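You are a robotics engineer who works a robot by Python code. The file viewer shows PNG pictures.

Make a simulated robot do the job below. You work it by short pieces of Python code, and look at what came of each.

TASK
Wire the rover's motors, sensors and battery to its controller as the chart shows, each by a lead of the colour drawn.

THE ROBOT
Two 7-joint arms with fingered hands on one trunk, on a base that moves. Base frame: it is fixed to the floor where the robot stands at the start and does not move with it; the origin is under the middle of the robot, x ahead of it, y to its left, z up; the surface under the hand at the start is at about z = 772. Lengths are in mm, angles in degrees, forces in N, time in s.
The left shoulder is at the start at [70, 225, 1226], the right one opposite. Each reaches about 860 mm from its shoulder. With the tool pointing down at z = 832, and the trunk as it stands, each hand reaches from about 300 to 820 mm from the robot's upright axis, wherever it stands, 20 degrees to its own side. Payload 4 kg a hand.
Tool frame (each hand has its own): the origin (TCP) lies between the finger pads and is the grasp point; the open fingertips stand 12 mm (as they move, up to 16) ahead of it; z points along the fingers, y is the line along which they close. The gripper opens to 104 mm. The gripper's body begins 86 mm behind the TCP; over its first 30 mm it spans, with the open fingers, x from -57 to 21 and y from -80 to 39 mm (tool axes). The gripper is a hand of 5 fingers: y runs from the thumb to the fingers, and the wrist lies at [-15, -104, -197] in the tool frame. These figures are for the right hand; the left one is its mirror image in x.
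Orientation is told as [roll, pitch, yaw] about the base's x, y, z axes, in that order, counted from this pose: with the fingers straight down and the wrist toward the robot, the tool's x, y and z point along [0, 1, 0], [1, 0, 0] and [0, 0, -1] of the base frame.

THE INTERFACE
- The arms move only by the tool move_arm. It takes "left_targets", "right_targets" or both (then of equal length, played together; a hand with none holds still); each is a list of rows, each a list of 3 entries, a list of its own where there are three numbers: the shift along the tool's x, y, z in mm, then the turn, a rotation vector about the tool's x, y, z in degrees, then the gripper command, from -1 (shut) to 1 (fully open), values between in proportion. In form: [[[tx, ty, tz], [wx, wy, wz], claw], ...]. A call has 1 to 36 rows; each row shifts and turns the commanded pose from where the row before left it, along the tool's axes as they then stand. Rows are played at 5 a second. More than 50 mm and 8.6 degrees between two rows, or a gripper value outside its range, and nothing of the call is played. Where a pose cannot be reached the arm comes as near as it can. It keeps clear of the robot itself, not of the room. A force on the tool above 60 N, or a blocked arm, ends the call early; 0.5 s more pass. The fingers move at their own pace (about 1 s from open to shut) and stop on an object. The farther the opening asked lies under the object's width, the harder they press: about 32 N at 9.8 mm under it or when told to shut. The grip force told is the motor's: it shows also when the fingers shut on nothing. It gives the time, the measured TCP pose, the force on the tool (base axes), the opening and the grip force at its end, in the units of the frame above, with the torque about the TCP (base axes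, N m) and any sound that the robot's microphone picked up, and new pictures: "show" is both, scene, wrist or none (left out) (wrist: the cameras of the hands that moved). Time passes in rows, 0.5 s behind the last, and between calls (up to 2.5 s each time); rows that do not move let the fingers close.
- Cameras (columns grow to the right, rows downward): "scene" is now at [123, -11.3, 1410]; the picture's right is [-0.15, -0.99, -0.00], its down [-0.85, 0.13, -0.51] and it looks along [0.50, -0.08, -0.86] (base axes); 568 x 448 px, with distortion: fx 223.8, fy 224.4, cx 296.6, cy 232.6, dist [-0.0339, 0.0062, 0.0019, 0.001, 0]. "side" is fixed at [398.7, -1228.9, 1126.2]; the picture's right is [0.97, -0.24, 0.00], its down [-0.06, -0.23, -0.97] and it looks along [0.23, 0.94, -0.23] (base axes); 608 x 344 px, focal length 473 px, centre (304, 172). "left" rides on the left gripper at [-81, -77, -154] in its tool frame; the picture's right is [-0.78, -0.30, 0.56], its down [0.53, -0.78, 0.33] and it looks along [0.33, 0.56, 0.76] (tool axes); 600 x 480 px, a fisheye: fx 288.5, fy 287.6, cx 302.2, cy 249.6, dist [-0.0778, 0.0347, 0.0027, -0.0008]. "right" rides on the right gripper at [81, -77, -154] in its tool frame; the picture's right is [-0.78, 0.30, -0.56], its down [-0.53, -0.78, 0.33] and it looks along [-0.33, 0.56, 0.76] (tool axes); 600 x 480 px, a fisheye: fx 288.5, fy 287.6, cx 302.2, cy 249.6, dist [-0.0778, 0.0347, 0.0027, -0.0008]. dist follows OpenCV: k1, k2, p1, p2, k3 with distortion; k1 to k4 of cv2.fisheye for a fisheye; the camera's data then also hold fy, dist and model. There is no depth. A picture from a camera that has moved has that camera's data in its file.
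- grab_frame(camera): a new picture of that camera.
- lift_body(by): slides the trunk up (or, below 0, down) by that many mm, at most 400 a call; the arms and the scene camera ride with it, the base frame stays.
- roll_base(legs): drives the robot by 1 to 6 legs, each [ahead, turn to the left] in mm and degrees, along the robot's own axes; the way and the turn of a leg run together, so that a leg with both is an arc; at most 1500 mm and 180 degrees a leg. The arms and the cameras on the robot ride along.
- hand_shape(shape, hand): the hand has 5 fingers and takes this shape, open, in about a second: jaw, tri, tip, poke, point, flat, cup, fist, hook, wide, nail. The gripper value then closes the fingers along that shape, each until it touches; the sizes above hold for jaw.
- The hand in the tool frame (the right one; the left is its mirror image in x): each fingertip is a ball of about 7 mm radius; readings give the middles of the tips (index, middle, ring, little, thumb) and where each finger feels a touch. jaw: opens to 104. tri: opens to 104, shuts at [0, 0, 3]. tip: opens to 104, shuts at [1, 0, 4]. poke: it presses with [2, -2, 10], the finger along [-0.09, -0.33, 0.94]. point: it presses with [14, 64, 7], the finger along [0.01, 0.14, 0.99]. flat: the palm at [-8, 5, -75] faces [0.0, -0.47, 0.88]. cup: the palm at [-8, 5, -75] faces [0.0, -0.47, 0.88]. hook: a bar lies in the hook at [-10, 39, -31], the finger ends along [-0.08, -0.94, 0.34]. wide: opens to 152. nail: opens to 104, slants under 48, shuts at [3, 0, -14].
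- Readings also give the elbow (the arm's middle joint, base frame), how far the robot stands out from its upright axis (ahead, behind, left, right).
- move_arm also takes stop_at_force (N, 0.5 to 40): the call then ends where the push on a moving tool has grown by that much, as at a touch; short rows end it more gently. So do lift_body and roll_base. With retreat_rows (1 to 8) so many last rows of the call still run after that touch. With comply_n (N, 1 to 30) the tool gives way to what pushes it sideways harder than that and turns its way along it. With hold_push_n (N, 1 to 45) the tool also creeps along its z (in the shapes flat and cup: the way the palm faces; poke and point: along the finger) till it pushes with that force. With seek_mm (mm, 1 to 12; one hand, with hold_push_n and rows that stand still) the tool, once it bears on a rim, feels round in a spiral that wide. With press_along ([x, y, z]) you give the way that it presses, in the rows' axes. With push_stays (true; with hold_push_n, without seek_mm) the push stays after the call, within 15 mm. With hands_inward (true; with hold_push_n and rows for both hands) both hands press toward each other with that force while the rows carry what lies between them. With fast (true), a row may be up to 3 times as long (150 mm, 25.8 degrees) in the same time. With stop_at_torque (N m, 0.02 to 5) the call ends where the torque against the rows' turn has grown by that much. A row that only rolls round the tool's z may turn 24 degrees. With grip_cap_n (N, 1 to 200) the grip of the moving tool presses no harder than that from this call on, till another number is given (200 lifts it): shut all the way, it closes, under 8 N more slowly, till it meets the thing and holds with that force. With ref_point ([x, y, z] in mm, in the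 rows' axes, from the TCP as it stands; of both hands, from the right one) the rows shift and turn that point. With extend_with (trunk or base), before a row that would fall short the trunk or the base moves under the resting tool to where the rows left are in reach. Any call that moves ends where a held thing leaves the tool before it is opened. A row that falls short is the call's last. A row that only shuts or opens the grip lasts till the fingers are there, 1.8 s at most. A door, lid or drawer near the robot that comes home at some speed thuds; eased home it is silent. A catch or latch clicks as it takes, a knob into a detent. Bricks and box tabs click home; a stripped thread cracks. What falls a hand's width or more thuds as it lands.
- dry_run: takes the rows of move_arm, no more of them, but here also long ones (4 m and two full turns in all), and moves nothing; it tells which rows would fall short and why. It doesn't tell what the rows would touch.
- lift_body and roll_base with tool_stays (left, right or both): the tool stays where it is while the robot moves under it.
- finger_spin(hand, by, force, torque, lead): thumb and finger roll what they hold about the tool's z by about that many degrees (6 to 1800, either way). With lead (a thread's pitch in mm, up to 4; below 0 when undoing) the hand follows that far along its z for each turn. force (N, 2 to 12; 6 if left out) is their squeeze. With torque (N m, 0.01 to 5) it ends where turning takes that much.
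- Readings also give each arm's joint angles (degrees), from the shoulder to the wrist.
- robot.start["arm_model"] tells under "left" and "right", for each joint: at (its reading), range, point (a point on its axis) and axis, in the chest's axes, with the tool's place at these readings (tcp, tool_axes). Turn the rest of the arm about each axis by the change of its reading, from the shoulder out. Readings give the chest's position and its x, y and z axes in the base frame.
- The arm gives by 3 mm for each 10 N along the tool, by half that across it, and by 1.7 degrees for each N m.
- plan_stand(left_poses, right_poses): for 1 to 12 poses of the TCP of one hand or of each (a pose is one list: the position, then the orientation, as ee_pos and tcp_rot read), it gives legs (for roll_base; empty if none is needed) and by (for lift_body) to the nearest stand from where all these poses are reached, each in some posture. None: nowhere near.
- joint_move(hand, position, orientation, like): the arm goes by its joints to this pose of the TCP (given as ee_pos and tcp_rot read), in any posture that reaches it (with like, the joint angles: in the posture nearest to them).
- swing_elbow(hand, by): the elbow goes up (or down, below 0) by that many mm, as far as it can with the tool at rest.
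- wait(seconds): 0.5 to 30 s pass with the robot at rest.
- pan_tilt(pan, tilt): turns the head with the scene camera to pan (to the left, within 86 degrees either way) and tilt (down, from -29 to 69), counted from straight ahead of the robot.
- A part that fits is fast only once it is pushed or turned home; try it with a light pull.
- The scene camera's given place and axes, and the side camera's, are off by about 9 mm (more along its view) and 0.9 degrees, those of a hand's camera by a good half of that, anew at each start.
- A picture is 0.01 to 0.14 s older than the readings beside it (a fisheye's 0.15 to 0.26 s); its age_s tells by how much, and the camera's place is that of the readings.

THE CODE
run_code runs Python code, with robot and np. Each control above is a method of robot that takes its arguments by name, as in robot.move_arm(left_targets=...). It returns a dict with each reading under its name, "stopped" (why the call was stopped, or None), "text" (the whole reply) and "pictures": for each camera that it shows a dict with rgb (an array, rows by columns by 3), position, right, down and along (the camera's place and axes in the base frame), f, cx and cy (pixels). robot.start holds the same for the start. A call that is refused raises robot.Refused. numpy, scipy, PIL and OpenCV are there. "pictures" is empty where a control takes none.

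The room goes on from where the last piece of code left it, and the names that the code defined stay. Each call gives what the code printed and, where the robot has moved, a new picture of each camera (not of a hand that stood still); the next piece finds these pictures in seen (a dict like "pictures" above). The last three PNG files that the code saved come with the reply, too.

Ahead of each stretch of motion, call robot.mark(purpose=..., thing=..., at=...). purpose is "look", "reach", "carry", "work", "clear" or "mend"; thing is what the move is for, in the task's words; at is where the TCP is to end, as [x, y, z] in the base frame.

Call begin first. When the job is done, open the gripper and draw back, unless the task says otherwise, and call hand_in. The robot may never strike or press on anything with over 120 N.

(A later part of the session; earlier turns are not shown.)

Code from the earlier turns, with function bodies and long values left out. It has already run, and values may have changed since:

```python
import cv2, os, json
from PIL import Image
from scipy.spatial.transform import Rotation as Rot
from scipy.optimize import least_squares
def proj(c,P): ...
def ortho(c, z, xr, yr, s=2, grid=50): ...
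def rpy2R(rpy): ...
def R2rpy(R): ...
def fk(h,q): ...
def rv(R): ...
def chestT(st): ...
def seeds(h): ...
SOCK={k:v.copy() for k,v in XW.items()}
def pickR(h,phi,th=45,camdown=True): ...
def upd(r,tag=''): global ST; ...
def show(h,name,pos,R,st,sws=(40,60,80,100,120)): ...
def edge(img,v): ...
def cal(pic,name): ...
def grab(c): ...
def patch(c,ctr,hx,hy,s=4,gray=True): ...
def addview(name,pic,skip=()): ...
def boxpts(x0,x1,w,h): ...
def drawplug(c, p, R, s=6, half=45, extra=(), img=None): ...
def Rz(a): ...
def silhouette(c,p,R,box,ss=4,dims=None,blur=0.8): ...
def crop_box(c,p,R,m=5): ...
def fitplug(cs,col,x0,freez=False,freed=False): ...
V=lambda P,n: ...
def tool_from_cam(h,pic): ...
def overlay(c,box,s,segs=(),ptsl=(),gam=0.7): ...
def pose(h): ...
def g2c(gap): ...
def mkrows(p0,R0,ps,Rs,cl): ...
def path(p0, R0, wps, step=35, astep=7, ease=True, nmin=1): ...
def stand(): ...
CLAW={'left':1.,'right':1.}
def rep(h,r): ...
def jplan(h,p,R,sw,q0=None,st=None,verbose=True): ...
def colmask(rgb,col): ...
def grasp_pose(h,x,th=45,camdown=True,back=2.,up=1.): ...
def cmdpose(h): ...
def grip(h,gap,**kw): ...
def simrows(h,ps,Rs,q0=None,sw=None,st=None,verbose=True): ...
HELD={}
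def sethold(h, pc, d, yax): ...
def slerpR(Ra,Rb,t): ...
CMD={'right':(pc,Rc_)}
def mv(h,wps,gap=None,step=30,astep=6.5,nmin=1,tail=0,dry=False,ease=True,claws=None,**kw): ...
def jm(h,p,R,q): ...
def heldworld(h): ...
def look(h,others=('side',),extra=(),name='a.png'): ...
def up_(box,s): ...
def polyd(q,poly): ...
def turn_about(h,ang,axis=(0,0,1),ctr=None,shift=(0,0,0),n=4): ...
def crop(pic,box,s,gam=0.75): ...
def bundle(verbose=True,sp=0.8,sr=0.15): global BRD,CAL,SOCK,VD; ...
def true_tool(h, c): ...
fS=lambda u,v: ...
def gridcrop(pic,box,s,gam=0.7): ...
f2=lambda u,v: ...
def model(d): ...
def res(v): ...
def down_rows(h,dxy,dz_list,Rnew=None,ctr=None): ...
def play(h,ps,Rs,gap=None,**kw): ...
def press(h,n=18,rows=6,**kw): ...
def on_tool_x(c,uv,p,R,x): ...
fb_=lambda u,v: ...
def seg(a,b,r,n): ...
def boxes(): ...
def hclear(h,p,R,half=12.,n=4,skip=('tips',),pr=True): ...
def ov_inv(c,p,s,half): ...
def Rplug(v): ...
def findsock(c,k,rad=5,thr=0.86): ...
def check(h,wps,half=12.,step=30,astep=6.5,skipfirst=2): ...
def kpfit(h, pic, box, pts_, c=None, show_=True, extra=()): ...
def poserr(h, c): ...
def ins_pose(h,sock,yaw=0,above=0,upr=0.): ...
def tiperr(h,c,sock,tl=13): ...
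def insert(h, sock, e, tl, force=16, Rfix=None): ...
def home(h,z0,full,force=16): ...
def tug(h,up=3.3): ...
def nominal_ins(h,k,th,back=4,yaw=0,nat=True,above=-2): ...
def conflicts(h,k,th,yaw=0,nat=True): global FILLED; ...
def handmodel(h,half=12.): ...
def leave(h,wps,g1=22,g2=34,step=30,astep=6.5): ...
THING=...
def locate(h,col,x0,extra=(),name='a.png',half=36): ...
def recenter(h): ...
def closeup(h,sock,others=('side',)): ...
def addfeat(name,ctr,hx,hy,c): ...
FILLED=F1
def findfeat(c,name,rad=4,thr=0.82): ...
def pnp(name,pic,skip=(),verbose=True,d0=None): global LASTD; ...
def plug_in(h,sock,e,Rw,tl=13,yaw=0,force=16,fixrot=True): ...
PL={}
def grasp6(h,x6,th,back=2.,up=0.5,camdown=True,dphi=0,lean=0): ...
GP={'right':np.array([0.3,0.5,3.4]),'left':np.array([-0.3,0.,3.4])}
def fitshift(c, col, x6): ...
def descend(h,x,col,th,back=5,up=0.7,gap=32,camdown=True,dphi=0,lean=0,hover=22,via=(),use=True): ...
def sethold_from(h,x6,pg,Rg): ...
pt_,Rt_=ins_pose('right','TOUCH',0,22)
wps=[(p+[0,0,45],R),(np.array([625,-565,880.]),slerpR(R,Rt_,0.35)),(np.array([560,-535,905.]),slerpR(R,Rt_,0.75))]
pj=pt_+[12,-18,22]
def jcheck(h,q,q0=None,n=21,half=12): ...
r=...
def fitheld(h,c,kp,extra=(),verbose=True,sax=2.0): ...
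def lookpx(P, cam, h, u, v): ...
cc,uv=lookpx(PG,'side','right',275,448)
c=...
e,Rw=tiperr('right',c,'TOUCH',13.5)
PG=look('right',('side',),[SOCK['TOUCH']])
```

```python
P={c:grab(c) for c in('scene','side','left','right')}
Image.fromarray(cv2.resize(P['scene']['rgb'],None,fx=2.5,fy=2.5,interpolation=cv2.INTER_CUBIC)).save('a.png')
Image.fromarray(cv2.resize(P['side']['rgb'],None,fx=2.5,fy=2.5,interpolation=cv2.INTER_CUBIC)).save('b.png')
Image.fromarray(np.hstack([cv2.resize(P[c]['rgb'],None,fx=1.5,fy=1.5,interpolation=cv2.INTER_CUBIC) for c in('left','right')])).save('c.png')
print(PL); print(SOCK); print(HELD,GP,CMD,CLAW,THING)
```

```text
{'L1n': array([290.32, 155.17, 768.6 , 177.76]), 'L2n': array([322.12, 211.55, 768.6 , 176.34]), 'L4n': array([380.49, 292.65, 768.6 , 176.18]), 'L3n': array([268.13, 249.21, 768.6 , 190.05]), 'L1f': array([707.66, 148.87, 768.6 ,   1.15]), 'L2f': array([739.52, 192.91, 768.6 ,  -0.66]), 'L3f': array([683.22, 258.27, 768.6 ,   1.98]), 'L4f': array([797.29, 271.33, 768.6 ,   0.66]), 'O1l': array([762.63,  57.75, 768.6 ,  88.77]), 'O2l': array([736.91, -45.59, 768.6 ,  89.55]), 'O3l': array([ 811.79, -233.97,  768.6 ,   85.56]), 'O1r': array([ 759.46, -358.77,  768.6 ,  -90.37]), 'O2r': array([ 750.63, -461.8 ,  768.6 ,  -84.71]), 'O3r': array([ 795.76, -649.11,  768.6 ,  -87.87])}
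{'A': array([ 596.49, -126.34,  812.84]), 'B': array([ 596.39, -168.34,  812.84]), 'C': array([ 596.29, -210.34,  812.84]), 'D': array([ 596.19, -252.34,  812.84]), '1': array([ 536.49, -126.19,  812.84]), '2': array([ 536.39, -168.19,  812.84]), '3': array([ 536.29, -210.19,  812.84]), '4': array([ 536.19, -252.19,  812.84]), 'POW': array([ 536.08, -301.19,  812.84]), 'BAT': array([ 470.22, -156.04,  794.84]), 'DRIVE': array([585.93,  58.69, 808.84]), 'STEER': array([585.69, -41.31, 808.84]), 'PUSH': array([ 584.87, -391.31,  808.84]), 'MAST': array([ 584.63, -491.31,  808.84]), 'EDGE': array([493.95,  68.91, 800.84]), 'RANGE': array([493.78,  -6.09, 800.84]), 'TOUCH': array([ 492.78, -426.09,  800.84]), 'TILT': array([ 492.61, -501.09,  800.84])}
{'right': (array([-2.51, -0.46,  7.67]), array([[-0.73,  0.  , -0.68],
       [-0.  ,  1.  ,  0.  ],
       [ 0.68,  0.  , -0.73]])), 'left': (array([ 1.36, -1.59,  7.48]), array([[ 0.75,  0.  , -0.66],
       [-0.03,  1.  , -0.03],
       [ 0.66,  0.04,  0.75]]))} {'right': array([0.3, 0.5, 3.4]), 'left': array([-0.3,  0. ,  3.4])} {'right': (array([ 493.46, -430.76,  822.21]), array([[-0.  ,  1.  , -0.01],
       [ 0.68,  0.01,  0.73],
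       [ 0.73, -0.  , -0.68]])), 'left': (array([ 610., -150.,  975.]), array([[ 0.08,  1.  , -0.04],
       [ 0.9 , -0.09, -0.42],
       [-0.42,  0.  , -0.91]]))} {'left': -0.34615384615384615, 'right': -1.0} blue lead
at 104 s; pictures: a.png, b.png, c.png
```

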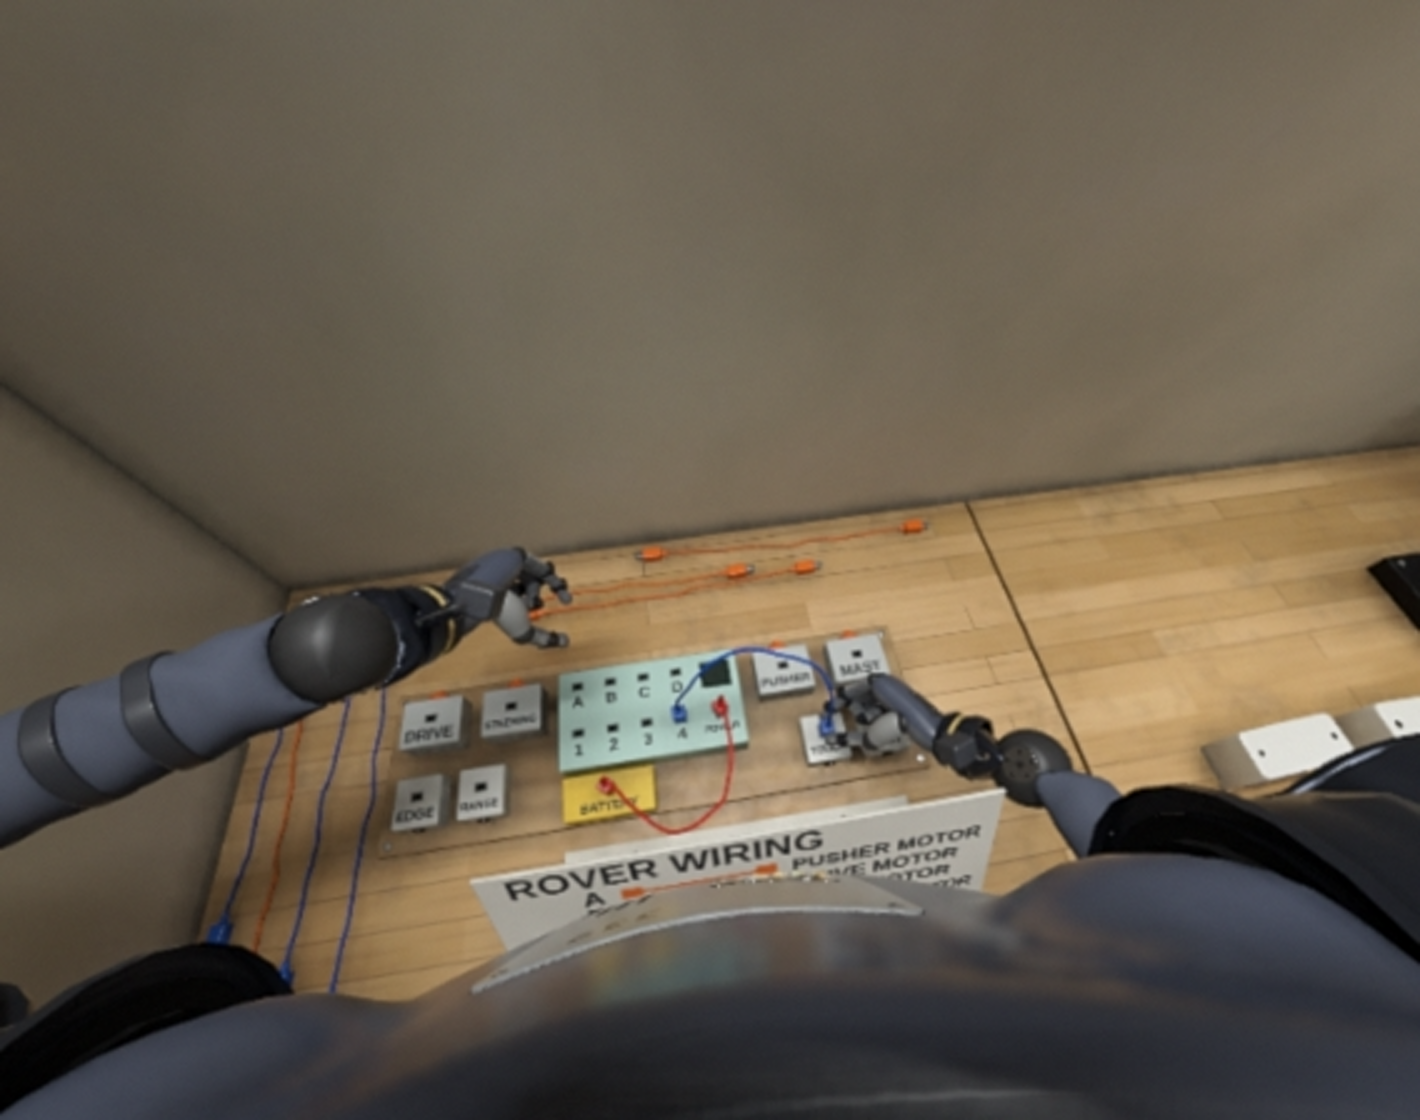

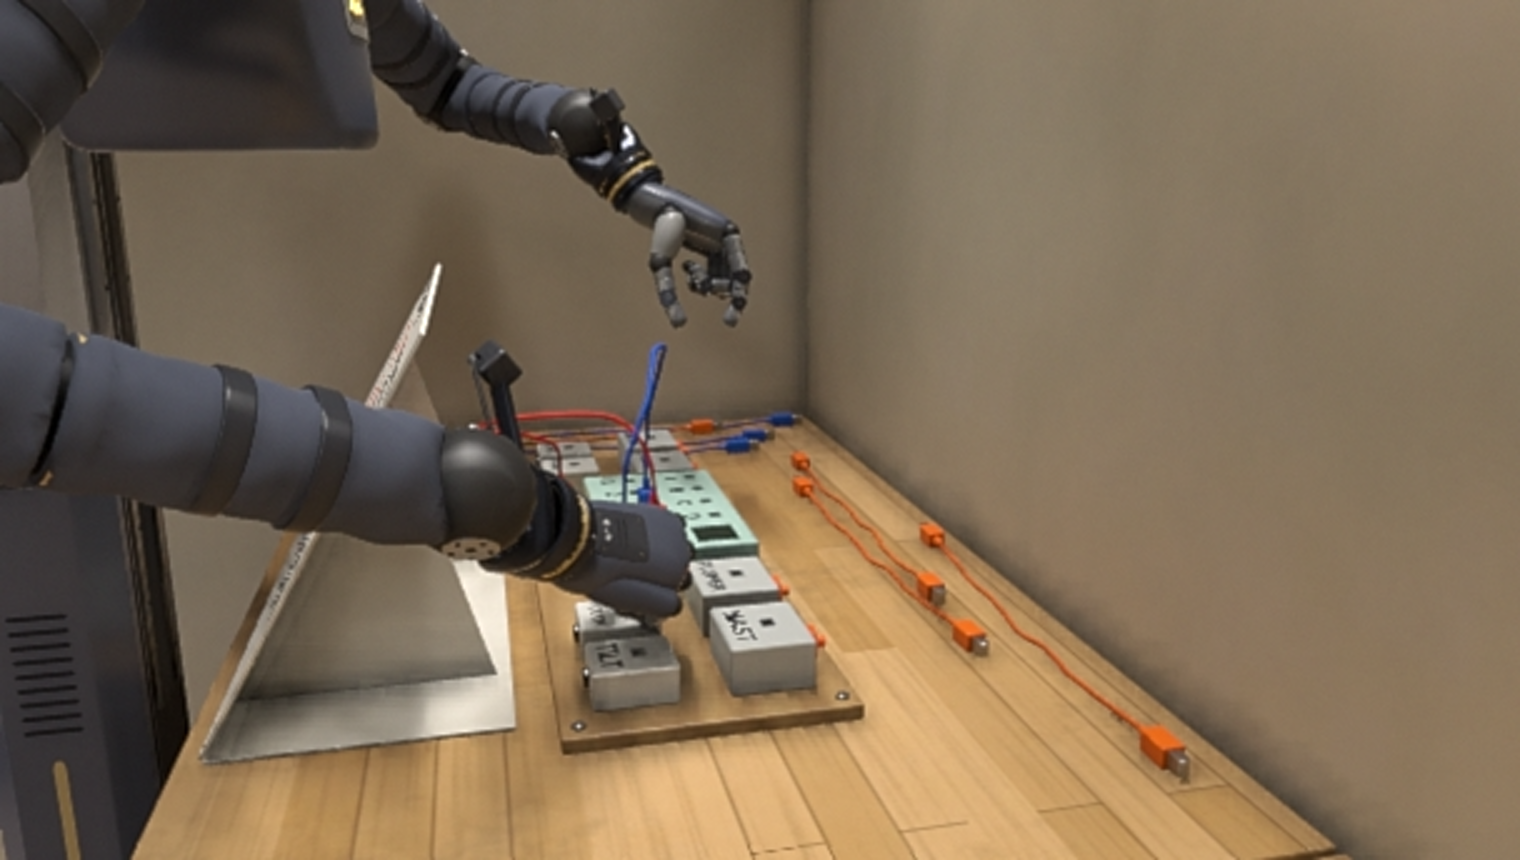

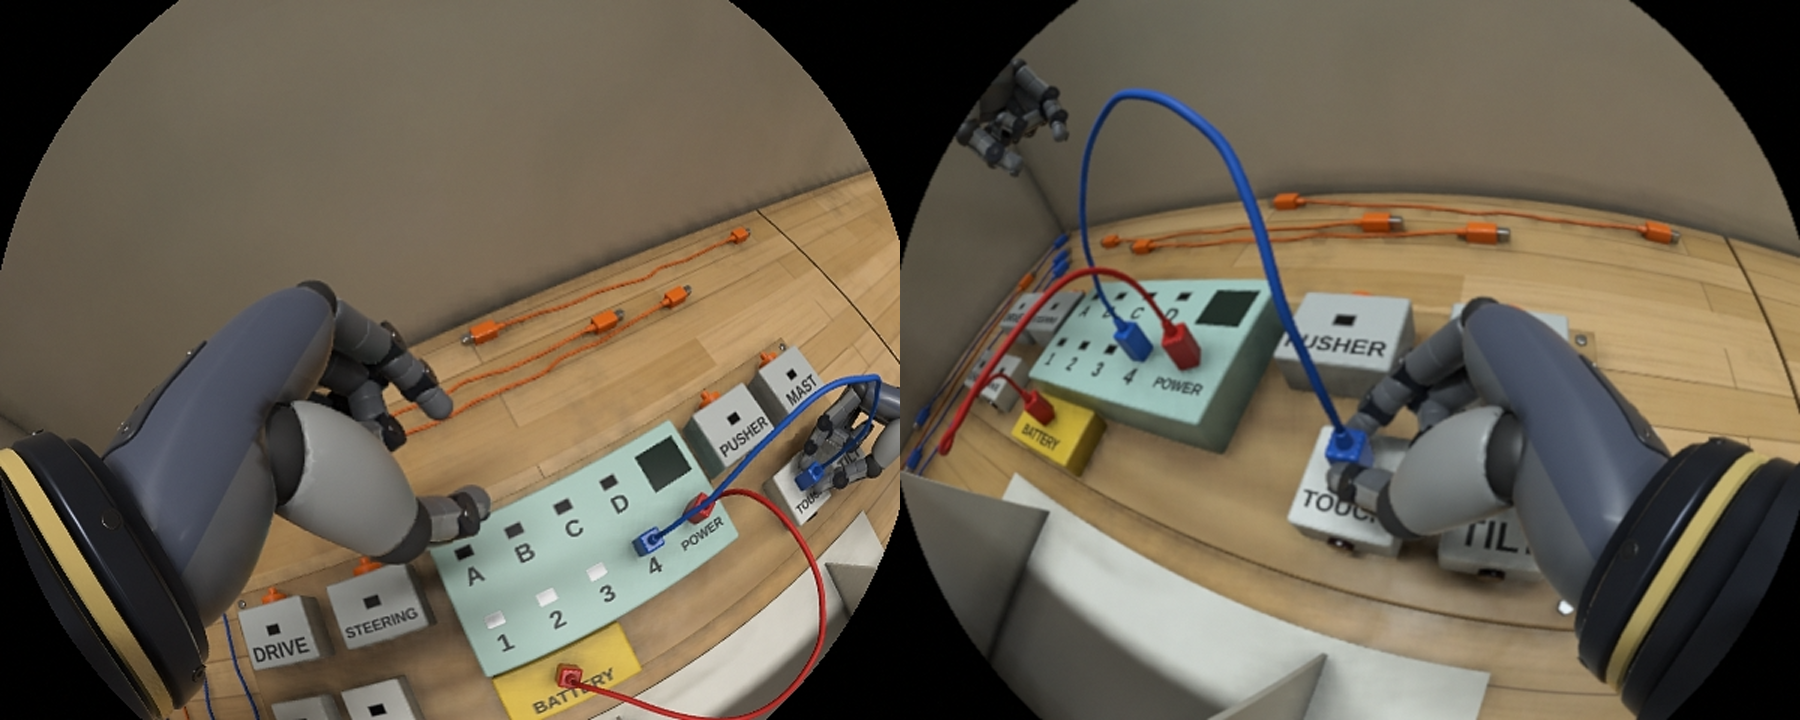

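```python
F0=set(FILLED); print(F0)
def conf(h,k,th,back,filled,above=-2):
    global FILLED
    F=set(FILLED); FILLED=set(filled)|F; p,R=nominal_ins(h,k,th,back,0,True,above); print(h[0],k,th,back,end=': '); hclear(h,p,R,8,n=4); FILLED=F
for th in (40,43,46):
    for back in (5,8):
        conf('left','A',th,back,['STEER','B','1','2','3'])
        conf('left','STEER',th,back,['DRIVE','A','1','RANGE','EDGE'])
        conf('right','PUSH',th,back,['MAST','TILT'])
for th in (43,46): 
    conf('left','B',th,5,['STEER','C','1','2','3'])
    conf('left','1',th,5,['STEER','A','B','2','RANGE','EDGE'])
    conf('left','3',th,5,['STEER','A','B','C','D','RANGE','EDGE'])
    conf('right','D',th,5,['PUSH','MAST','C'])
    conf('right','TILT',th,5,['PUSH','MAST'])
    conf('left','RANGE',th,5,['STEER','DRIVE'])
    conf('left','RANGE',th,5,['STEER','DRIVE','EDGE'])
im=ortho(pnp('left',P['left']),765,(680,850),(-700,-150),s=2.5)
im2=ortho(pnp('right',P['right']),765,(680,850),(-450,100),s=2.5)
im3=ortho(V(P,'scene'),765,(680,850),(-450,100),s=2.5)
Image.fromarray(np.vstack([im,im2,im3])).save('a.png')
```

```text
{'BAT', 'POW', '4', 'TOUCH'}
l A 40 5: little/STEERrelief 7, little/STEERplug 9, thumb/ctrl 14, palm/STEERrelief 17
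l STEER 40 5: palm/DRIVErelief 9, little/DRIVErelief 13, little/DRIVEplug 14, thumb/STEERbox 14
r PUSH 40 5: palm/MASTrelief 9, little/MASTrelief 13, little/MASTplug 13, thumb/PUSHbox 14
l A 40 8: little/STEERrelief 9, little/STEERplug 10, thumb/ctrl 17, palm/STEERrelief 20
l STEER 40 8: palm/DRIVErelief 12, little/DRIVErelief 14, little/DRIVEplug 15, thumb/STEERbox 17
r PUSH 40 8: palm/MASTrelief 12, little/MASTrelief 14, little/MASTplug 15, thumb/PUSHbox 17
l A 43 5: little/STEERrelief 4, little/STEERplug 8, palm/STEERrelief 13, thumb/ctrl 14
l STEER 43 5: palm/DRIVErelief 4, little/DRIVErelief 10, little/DRIVEplug 10, palm/DRIVEplug 13
r PUSH 43 5: palm/MASTrelief 4, little/MASTrelief 10, little/MASTplug 10, palm/MASTplug 13
l A 43 8: little/STEERrelief 6, little/STEERplug 8, palm/STEERrelief 16, thumb/ctrl 17
l STEER 43 8: palm/DRIVErelief 7, little/DRIVErelief 11, little/DRIVEplug 12, palm/DRIVEplug 16
r PUSH 43 8: palm/MASTrelief 7, little/MASTrelief 11, little/MASTplug 12, palm/MASTplug 16
l A 46 5: little/STEERrelief 3, little/STEERplug 7, palm/STEERrelief 10, thumb/ctrl 14
l STEER 46 5: palm/DRIVErelief -1, little/DRIVEplug 7, little/DRIVErelief 9, palm/DRIVEplug 9
r PUSH 46 5: palm/MASTrelief -1, little/MASTplug 7, little/MASTrelief 9, palm/MASTplug 9
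l A 46 8: little/STEERrelief 3, little/STEERplug 8, palm/STEERrelief 12, thumb/ctrl 17
l STEER 46 8: palm/DRIVErelief 2, little/DRIVEplug 9, little/DRIVErelief 9, palm/DRIVEplug 11
r PUSH 46 8: palm/MASTrelief 2, little/MASTplug 9, little/MASTrelief 9, palm/MASTplug 11
l B 43 5: thumb/ctrl 14, little/ctrl 14, ring/ctrl 17, index/ctrl 18
l 1 43 5: thumb/ctrl 14, palm/STEERrelief 14, index/ctrl 18, little/STEERbox 18
l 3 43 5: thumb/ctrl 14, little/ctrl 14, middle/Bplug 16, ring/ctrl 17
r D 43 5: thumb/ctrl 14, little/ctrl 14, ring/ctrl 17, index/ctrl 18
r TILT 43 5: thumb/TILTbox 14, index/TILTbox 18, ring/TILTbox 23, middle/TILTbox 24
l RANGE 43 5: thumb/RANGEbox 14, little/EDGEbox 14, ring/EDGEbox 17, index/RANGEbox 18
l RANGE 43 5: little/EDGEplug -2, little/EDGErelief -1, palm/EDGErelief 12, ring/EDGEplug 13
l B 46 5: little/ctrl 11, thumb/ctrl 14, ring/ctrl 15, palm/STEERrelief 17
l 1 46 5: palm/STEERrelief 13, thumb/ctrl 14, little/STEERbox 15, palm/STEERplug 15
l 3 46 5: little/ctrl 11, thumb/ctrl 14, ring/ctrl 14, middle/Bplug 16
r D 46 5: little/ctrl 11, thumb/ctrl 14, ring/ctrl 15, index/ctrl 17
r TILT 46 5: thumb/TILTbox 14, index/TILTbox 17, ring/TILTbox 21, middle/TILTbox 23
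l RANGE 46 5: little/EDGEbox 11, thumb/RANGEbox 14, ring/EDGEbox 15, index/RANGEbox 17
l RANGE 46 5: little/EDGEplug -2, little/EDGErelief -1, little/EDGEbox 11, palm/EDGErelief 11
pnp left 30 ['A', 'B', 'C', 'D', 'DRIVE', 'STEER', 'PUSH', 'MAST'] [-0.45 -0.39 -0.38 -0.09  0.05  0.14] res med 0.04 max 0.63
pnp right 20 ['B', '1', '2', '3', 'DRIVE', 'STEER', 'PUSH', 'EDGE'] [ 0.14 -0.35  0.47 -0.04  0.18  0.07] res med 0.07 max 0.30
at 104 s; pictures: a.png
```

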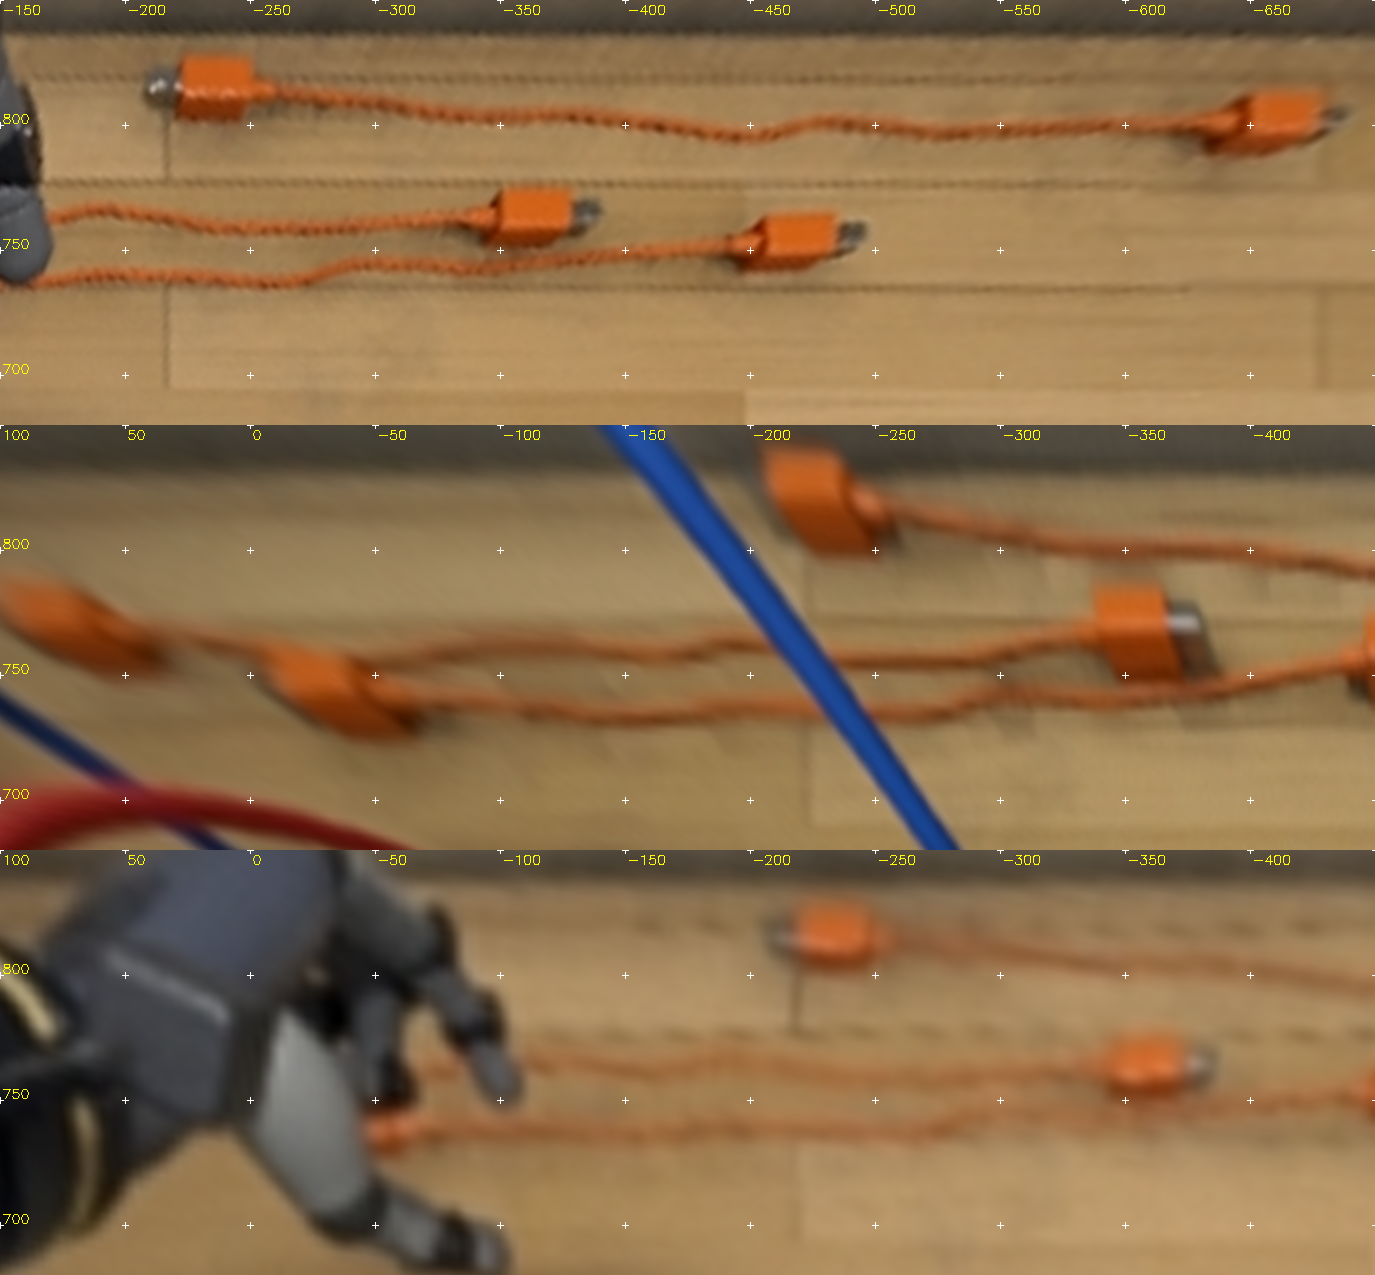

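```python
cs=[pnp('left',P['left']),pnp('right',P['right']),V(P,'side')]
for k in('O2r','O1r','O3r'):
    x,d,e=fitplug(cs,'orange',PL[k]); print(k,x,e,PL[k])
h='right'; x=PL['O2r']; x6=np.r_[x[:3],0,0,x[3]]
pg,Rg=grasp6(h,x6,44,5,0.9); print(pg,R2rpy(Rg)); show(h,'O2r',pg,Rg,stand(),(30,40,50,60,70,80,100,120)); hclear(h,pg,Rg,16)
for k in('MAST','D'):
    pi,Ri=nominal_ins(h,k,46,5); show(h,k,pi,Ri,stand(),(30,40,50,60,70,80,100,120))
p,R=CMD[h]
wps=[(p-R[:,2]*30+[0,0,8],R),(p-R[:,2]*70+[40,0,25],R),(np.array([640,-490,930.]),rpy2R([10,0,2])),(pg+[-10,5,70],Rg)]
o=check(h,wps,17)
for q,ok,sw,cl in o: print(q.round(),ok,round(sw),np.round(cl))
```

```text
pnp left 30 ['A', 'B', 'C', 'D', 'DRIVE', 'STEER', 'PUSH', 'MAST'] [-0.45 -0.39 -0.38 -0.09  0.05  0.14] res med 0.04 max 0.63
pnp right 20 ['B', '1', '2', '3', 'DRIVE', 'STEER', 'PUSH', 'EDGE'] [ 0.14 -0.35  0.47 -0.04  0.18  0.07] res med 0.07 max 0.30
O2r [ 750.16 -461.09  768.6   -86.62] 0.1637567 [ 750.63 -461.8   768.6   -84.71]
O1r [ 759.41 -358.7   768.6   -89.72] 0.20088418 [ 759.46 -358.77  768.6   -90.37]
O3r [ 796.63 -648.02  768.6   -90.  ] 0.14260349 [ 795.76 -649.11  768.6   -87.87]
[ 749.47 -454.73  772.15] [-44.     0.     5.29]
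r O2r 30:-57/56 40:-46/55 50:-25/55 60:0/55 70:23/55 80:46/56 100:88/55 120:124/55 [ 33.  13. -71.  66. -19. -79.  48.]
thumb/table 6, index/table 8, cam/ctrl 19, middle/table 29
r MAST 30:92/215 40:105/215 50:107/215 60:107/215 70:107/215 80:107/215 100:107/215 120:107/215 [ -6.  59. -40. 101. 114.  -8. -16.]
r D 30:-45/204 40:-37/204 50:-17/204 60:-1/204 70:12/204 80:27/204 100:56/204 120:80/204 [ 17.  34. -70. 103. -10. -29. 106.]
n 19 ok True end [ 26.  13. -56.  83. -27. -87.  32.] sw 56 clear min [ 2. 66.] end [ 2. 66.] maxstep 15.0 min|j6| 23.0
every row is in reach
hand min (('cam', 'chart'), np.float64(46.406012332019806)) row 2 of 19
other arm 159
[-36.  37. -10. 114.  75. -23.  -1.] True 42 [ 14. 306.]
[-38.  40.  -7. 117.  77. -24.   1.] True 45 [ 14. 304.]
[-38.  43.  -4. 119.  78. -27.   5.] True 46 [ 38. 289.]
[-34.  44.  -2. 119.  78. -29.   9.] True 46 [ 66. 267.]
[-30.  45.  -3. 122.  62. -34.  22.] True 45 [ 86. 248.]
[-25.  44.  -4. 125.  52. -42.  29.] True 43 [ 87. 229.]
[-19.  43.  -6. 126.  43. -50.  33.] True 41 [ 87. 209.]
[-12.  41. -10. 126.  36. -58.  36.] True 40 [ 85. 191.]
[ -5.  40. -14. 126.  30. -65.  37.] True 40 [ 82. 173.]
[  0.  38. -19. 125.  24. -71.  36.] True 40 [ 77. 158.]
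[  5.  36. -23. 123.  18. -76.  36.] True 42 [ 70. 145.]
[  9.  33. -28. 121.  12. -80.  34.] True 43 [ 61. 132.]
[ 13.  31. -33. 117.   5. -83.  33.] True 45 [ 53. 119.]
[ 16.  28. -38. 113.  -1. -85.  32.] True 47 [ 46. 107.]
[ 19.  25. -42. 108.  -7. -87.  31.] True 49 [39. 97.]
[ 21.  22. -47. 102. -13. -87.  31.] True 51 [32. 86.]
[ 23.  19. -51.  95. -19. -87.  31.] True 53 [21. 77.]
[ 25.  15. -55.  87. -24. -87.  32.] True 55 [ 7. 69.]
[ 26.  13. -56.  83. -27. -87.  32.] True 56 [ 2. 66.]
at 104 s; pictures: scene, side
```

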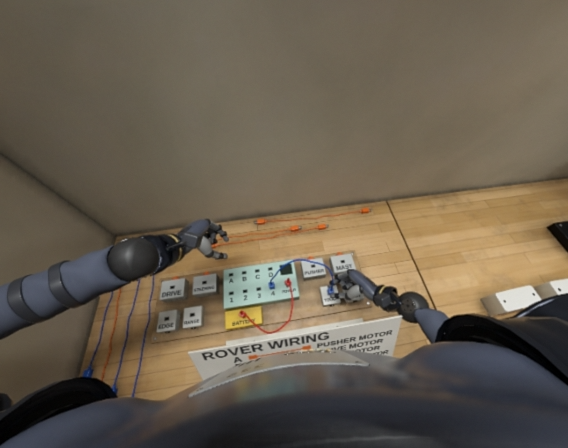

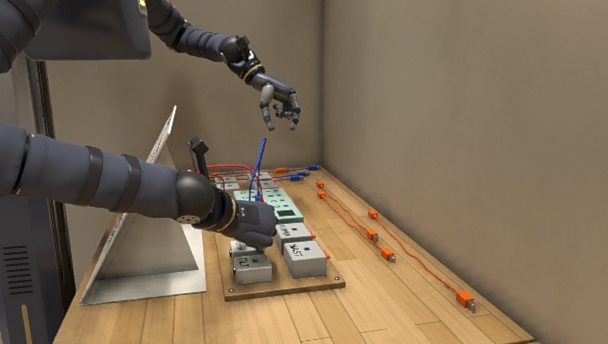

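```python
PL['O2r']=np.array([750.3,-461.3,768.6,-86]); x=PL['O2r']; x6=np.r_[x[:3],0,0,x[3]]
pg,Rg=grasp6(h,x6,44,5,0.9)
wps=[(p-R[:,2]*30+[0,0,8],R),(p-R[:,2]*70+[40,0,25],rpy2R([45,0,1])),(np.array([590,-495,940.]),rpy2R([35,0,2]))]
o=check(h,wps,17); q0=o[-1][0]
for hp in ([-25,0,110],[-10,0,75]):
    qs=jplan(h,pg+hp,Rg,90,q0=q0); jcheck(h,qs[0],q0,half=17)
    Rc,tc=chestT(stand())
    print([ (Rc@fk(h,q0+(qs[0]-q0)*t)[0]+tc+Rc@fk(h,q0+(qs[0]-q0)*t)[1]@[88,-85,-166]).round().astype(int).tolist() for t in np.linspace(0,1,7)])
```

```text
n 7 ok True end [-21.  46.  -2. 125.  57. -46.  29.] sw 42 clear min [ 14. 209.] end [112. 209.] maxstep 9.0 min|j6| 23.0
every row is in reach
hand min (('cam', 'chart'), np.float64(47.80993488739039)) row 2 of 7
other arm 321
[  49.   23.  -88.   92.    1. -100.   53.] min clear [53. 80.] tcp [[590, -495, 940], [590, -453, 882], [595, -420, 841], [616, -411, 821], [660, -426, 830], [724, -454, 882]]
hand min ('tips', 'PUSHknob') 3 at 0.6 other arm 141
[[506, -521, 1126], [532, -471, 1088], [552, -414, 1054], [566, -357, 1023], [578, -312, 992], [595, -286, 963], [627, -282, 940]]
[ 48.  20. -89.  84.  -1. -94.  55.] min clear [49. 65.] tcp [[590, -495, 940], [592, -455, 872], [597, -421, 821], [617, -409, 793], [665, -424, 796], [739, -454, 847]]
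hand min ('thumb', 'PUSHbox') -8 at 0.55 other arm 156
[[506, -521, 1126], [535, -474, 1080], [558, -416, 1038], [574, -357, 1000], [586, -310, 964], [605, -284, 930], [642, -282, 906]]
at 104 s; pictures: scene, side
```

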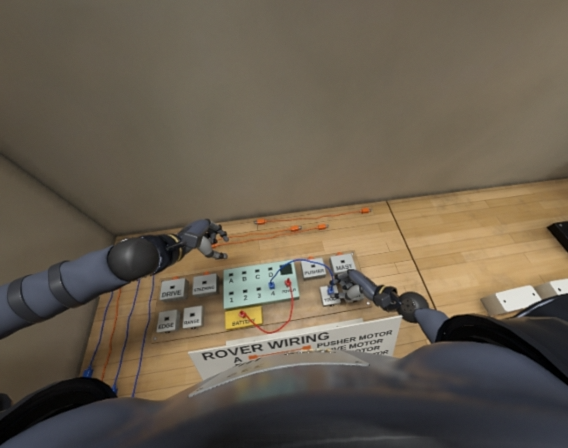

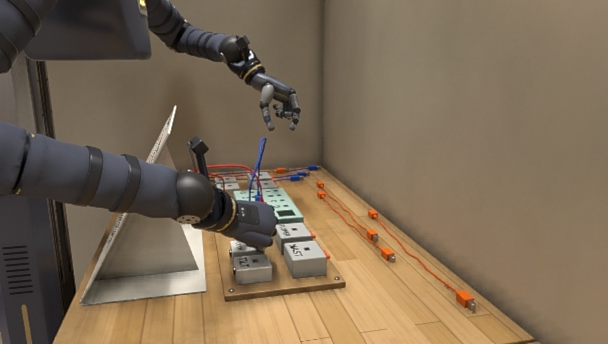

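```python
def jshow(h,q,q0,n=6):
    Rc,tc=chestT(stand()); sx=1 if h=='right' else -1
    for t in np.linspace(0,1,n):
        pp,RR,_,_=fk(h,q0+(q-q0)*t); print('  tcp',(Rc@pp+tc).round(),'cam',(Rc@(pp+RR@[88*sx,-85,-166])+tc).round(),'wrist',(Rc@(pp+RR@[-15*sx,-104,-197])+tc).round())
wps=[(p-R[:,2]*30+[0,0,8],R),(p-R[:,2]*70+[40,0,25],rpy2R([45,0,1])),(np.array([610,-495,935.]),rpy2R([20,0,2])),(np.array([705,-475,925.]),rpy2R([-25,0,3]))]
o=check(h,wps,17); q0=o[-1][0]
hp=[-8,0,80]
qs=jplan(h,pg+hp,Rg,86,q0=q0); jcheck(h,qs[0],q0,half=17); jshow(h,qs[0],q0)
ps,Rs=path(pg+hp,Rg,[(pg,Rg)],25); simrows(h,ps,Rs,q0=qs[0]);
```

```text
n 16 ok True end [ 22.  25. -44. 111.  -8. -93.  30.] sw 51 clear min [13. 97.] end [45. 97.] maxstep 12.0 min|j6| 23.0
every row is in reach
hand min (('cam', 'chart'), np.float64(44.897622174262594)) row 2 of 16
other arm 167
[ 46.  20. -84.  84.  -3. -94.  52.] min clear [45. 63.] tcp [[705, -475, 925], [709, -453, 905], [713, -440, 887], [719, -435, 871], [728, -440, 859], [741, -454, 852]]
hand min ('middle', 'wallB') 66 at 1.0 other arm 134
  tcp [ 705. -475.  925.] cam [ 612. -330. 1038.] wrist [ 597. -411. 1110.]
  tcp [ 709. -453.  905.] cam [ 616. -306. 1015.] wrist [ 605. -384. 1090.]
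  tcp [ 713. -440.  887.] cam [ 620. -288.  990.] wrist [ 610. -362. 1069.]
  tcp [ 719. -435.  871.] cam [ 624. -277.  964.] wrist [ 615. -346. 1048.]
  tcp [ 728. -440.  859.] cam [ 632. -275.  936.] wrist [ 621. -337. 1026.]
  tcp [ 741. -454.  852.] cam [ 644. -282.  910.] wrist [ 629. -336. 1004.]
n 5 ok True end [ 42.  14. -87.  66.  -7. -82.  57.] sw 86 clear min [60. 55.] end [60. 55.] maxstep 5.0 min|j6| 82.0
at 104 s; pictures: scene, side
```

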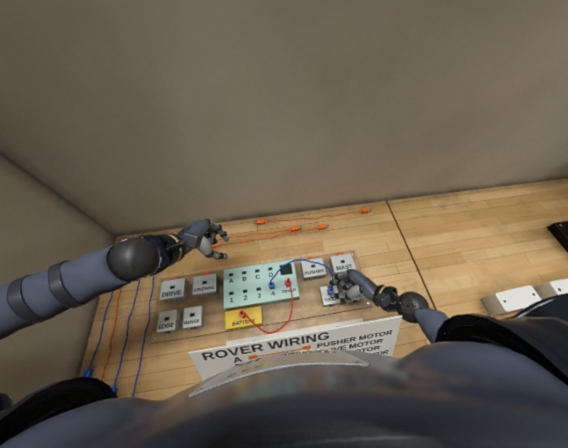

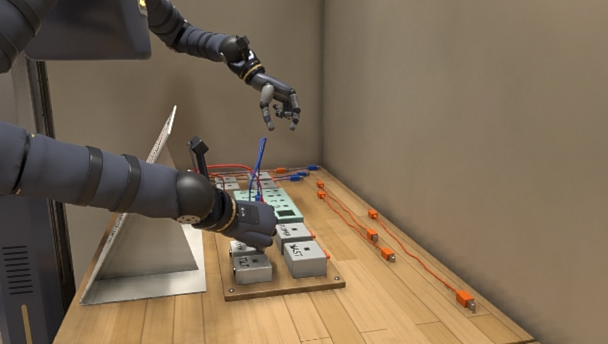

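```python
robot.mark(purpose='clear',thing='blue lead',at=wps[-1][0].tolist())
r=leave(h,wps,g2=32)
if not r['stopped']:
    THING='orange lead'; robot.mark(purpose='reach',thing=THING,at=(pg+hp).tolist())
    qs=jplan(h,pg+hp,Rg,86); jcheck(h,qs[0],half=17)
    r=jm(h,pg+hp,Rg,qs[0])
    x,c=locate(h,'orange',PL['O2r'])
```

```text
t 108.9 stop: None | pos [ 705.4 -476.6  924.2] rpy [-24.7   0.    3. ] F [-0.6, 0.7, 0.0] gap 31.6 0.0
   q [21.4, 24.8, -42.8, 111.1, -7.6, -93.2, 29.6] sw 50 clear 44/98 chest z 1310.4
    right joints allow a turn about the tool's z of : [80.0, -230.0]
[ 46.  20. -84.  84.  -3. -94.  52.] min clear [44. 63.] tcp [[704, -477, 925], [708, -454, 905], [713, -440, 887], [719, -435, 871], [728, -440, 859], [741, -454, 852]]
hand min ('middle', 'wallB') 66 at 1.0 other arm 134
t 110.6 stop: None | pos [ 741.9 -454.1  853.9] rpy [-44.   -0.2   4.1] F [-1.2, 0.3, 0.9] gap 31.6 0.1
   q [43.8, 20.1, -81.5, 84.4, -5.5, -93.8, 49.6] sw 83 clear 81/62 chest z 1308.5
pnp right 0 [] [0. 0. 0. 0. 0. 0.] 
plug [ 751.24 -463.31  768.6   -86.81] fit 0.16
at 111 s; pictures: scene, right, side, a.png
```

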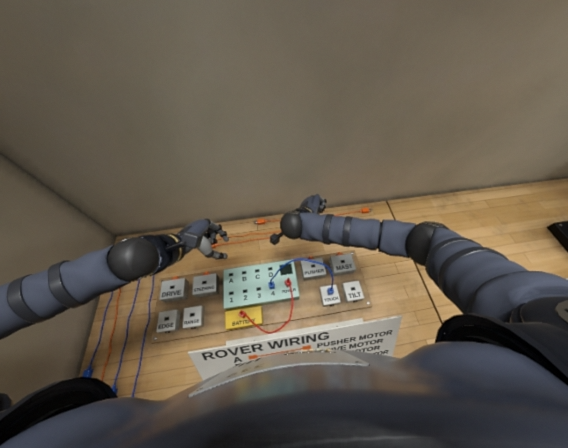

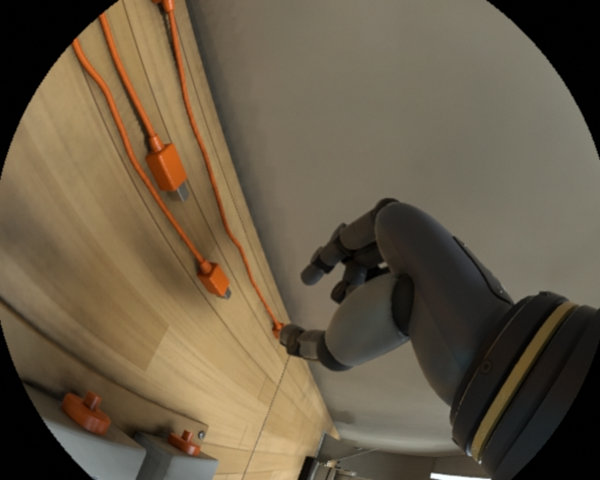

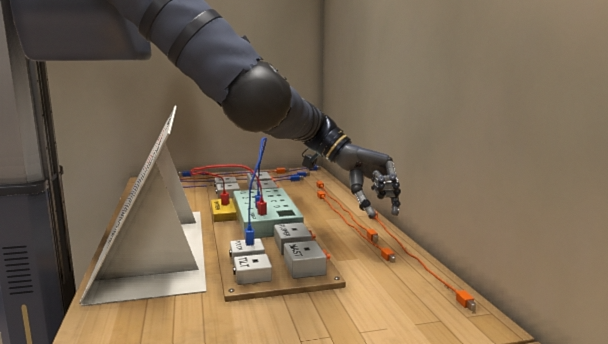

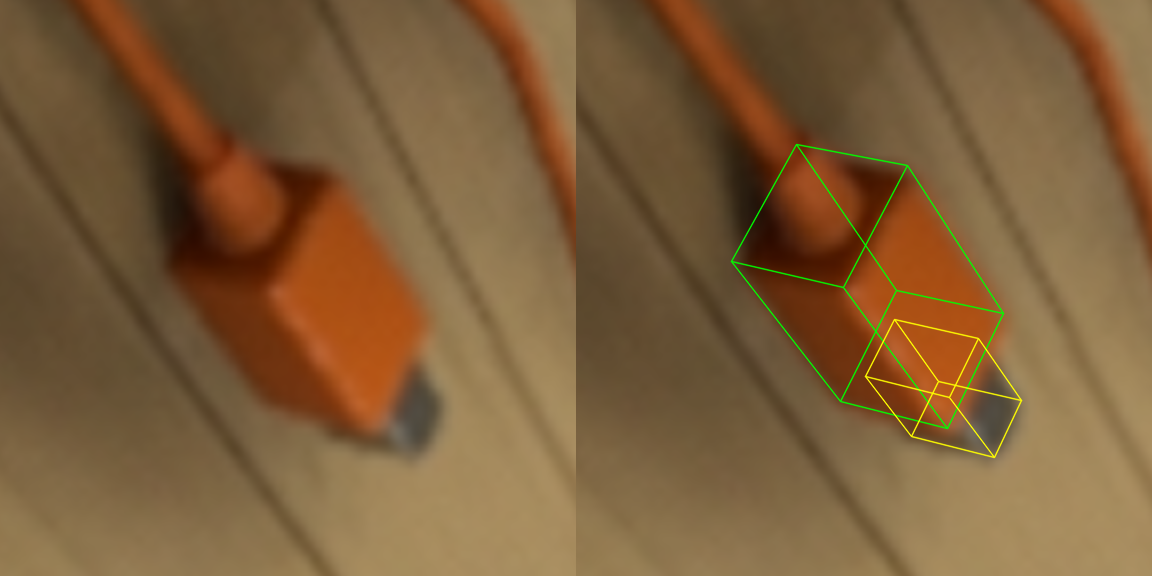

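```python
pic=c; u=proj(c,x[:3])[0].round().astype(int); im=c['rgb'][u[1]-36:u[1]+36,u[0]-36:u[0]+36]
f=im.astype(float)+1; g=f[...,1]/f[...,0]; b=f[...,2]/f[...,0]
vis=[colmask(im,'orange'),np.clip(g,0,1),np.clip(b*1.5,0,1),np.clip((f[...,0]-1.25*f[...,1])/80,0,1)]
Image.fromarray(np.hstack([cv2.resize((v*255).astype(np.uint8),None,fx=6,fy=6,interpolation=cv2.INTER_NEAREST) for v in vis])).save('a.png')
print(im[30,6:60:2].tolist())
```

```text
[[101, 79, 51], [104, 82, 54], [93, 72, 45], [95, 73, 44], [106, 85, 53], [100, 79, 49], [93, 73, 47], [68, 48, 29], [48, 18, 4], [48, 12, 0], [65, 25, 9], [89, 39, 13], [108, 49, 16], [107, 47, 15], [87, 30, 0], [112, 46, 7], [155, 74, 25], [165, 77, 22], [162, 75, 18], [162, 76, 21], [154, 79, 31], [145, 99, 60], [139, 113, 75], [143, 119, 80], [133, 110, 73], [126, 103, 68], [146, 122, 83]]
at 111 s; pictures: a.png
```

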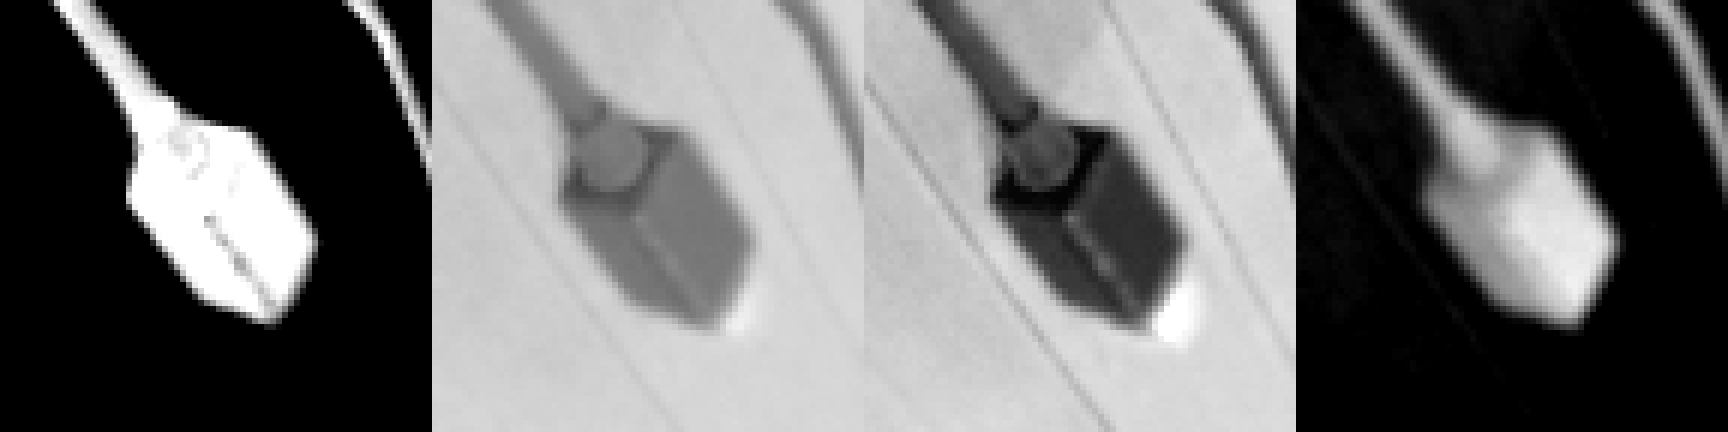

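```python
r=descend(h,np.array([750.6,-462.5,768.6,-86.8]),'orange',44,back=5,up=0.9,gap=32)
P=look(h,('side',),name='b.png')
```

```text
t 111.9 stop: None | pos [ 750.6 -455.5  794.2] rpy [-44.1   0.1   3.6] F [-0.5, -0.1, 0.1] gap 31.6 0.1
   q [40.8, 15.2, -82.1, 70.4, -8.3, -85.2, 53.2] sw 82 clear 59/53 chest z 1308.5
    right joints allow a turn about the tool's z of : [50.0, -110.0]
seen shift [ 0.66  2.21 -2.92] fit 0.19 servo err [ 0.91 -0.08  0.07]
t 114.1 stop: stopped in row 7 (right hand): the force on the tool changed by as much as was asked; the commanded pose now lies on the row's line, as far along as the tool got | pos [ 750.3 -451.8  771.6] rpy [-44.   -0.    3.5] F [0.4, -0.9, 1.5] gap 31.9 0.1
   q [39.6, 12.7, -82.5, 64.8, -9.7, -82.0, 54.9] sw 82 clear 49/53 chest z 1308.5
    right_touch : [[3.4, 25.4, 12.2], None, None, None, [2.2, -28.0, 12.7]]
    right joints allow a turn about the tool's z of : [40.0, -110.0]
    stopped in row 7 (right hand) : the force on the tool changed by as much as was asked; the commanded pose now lies on the row's line, as far along as the tool got
at 114 s; pictures: scene, right, side, a.png, b.png
```

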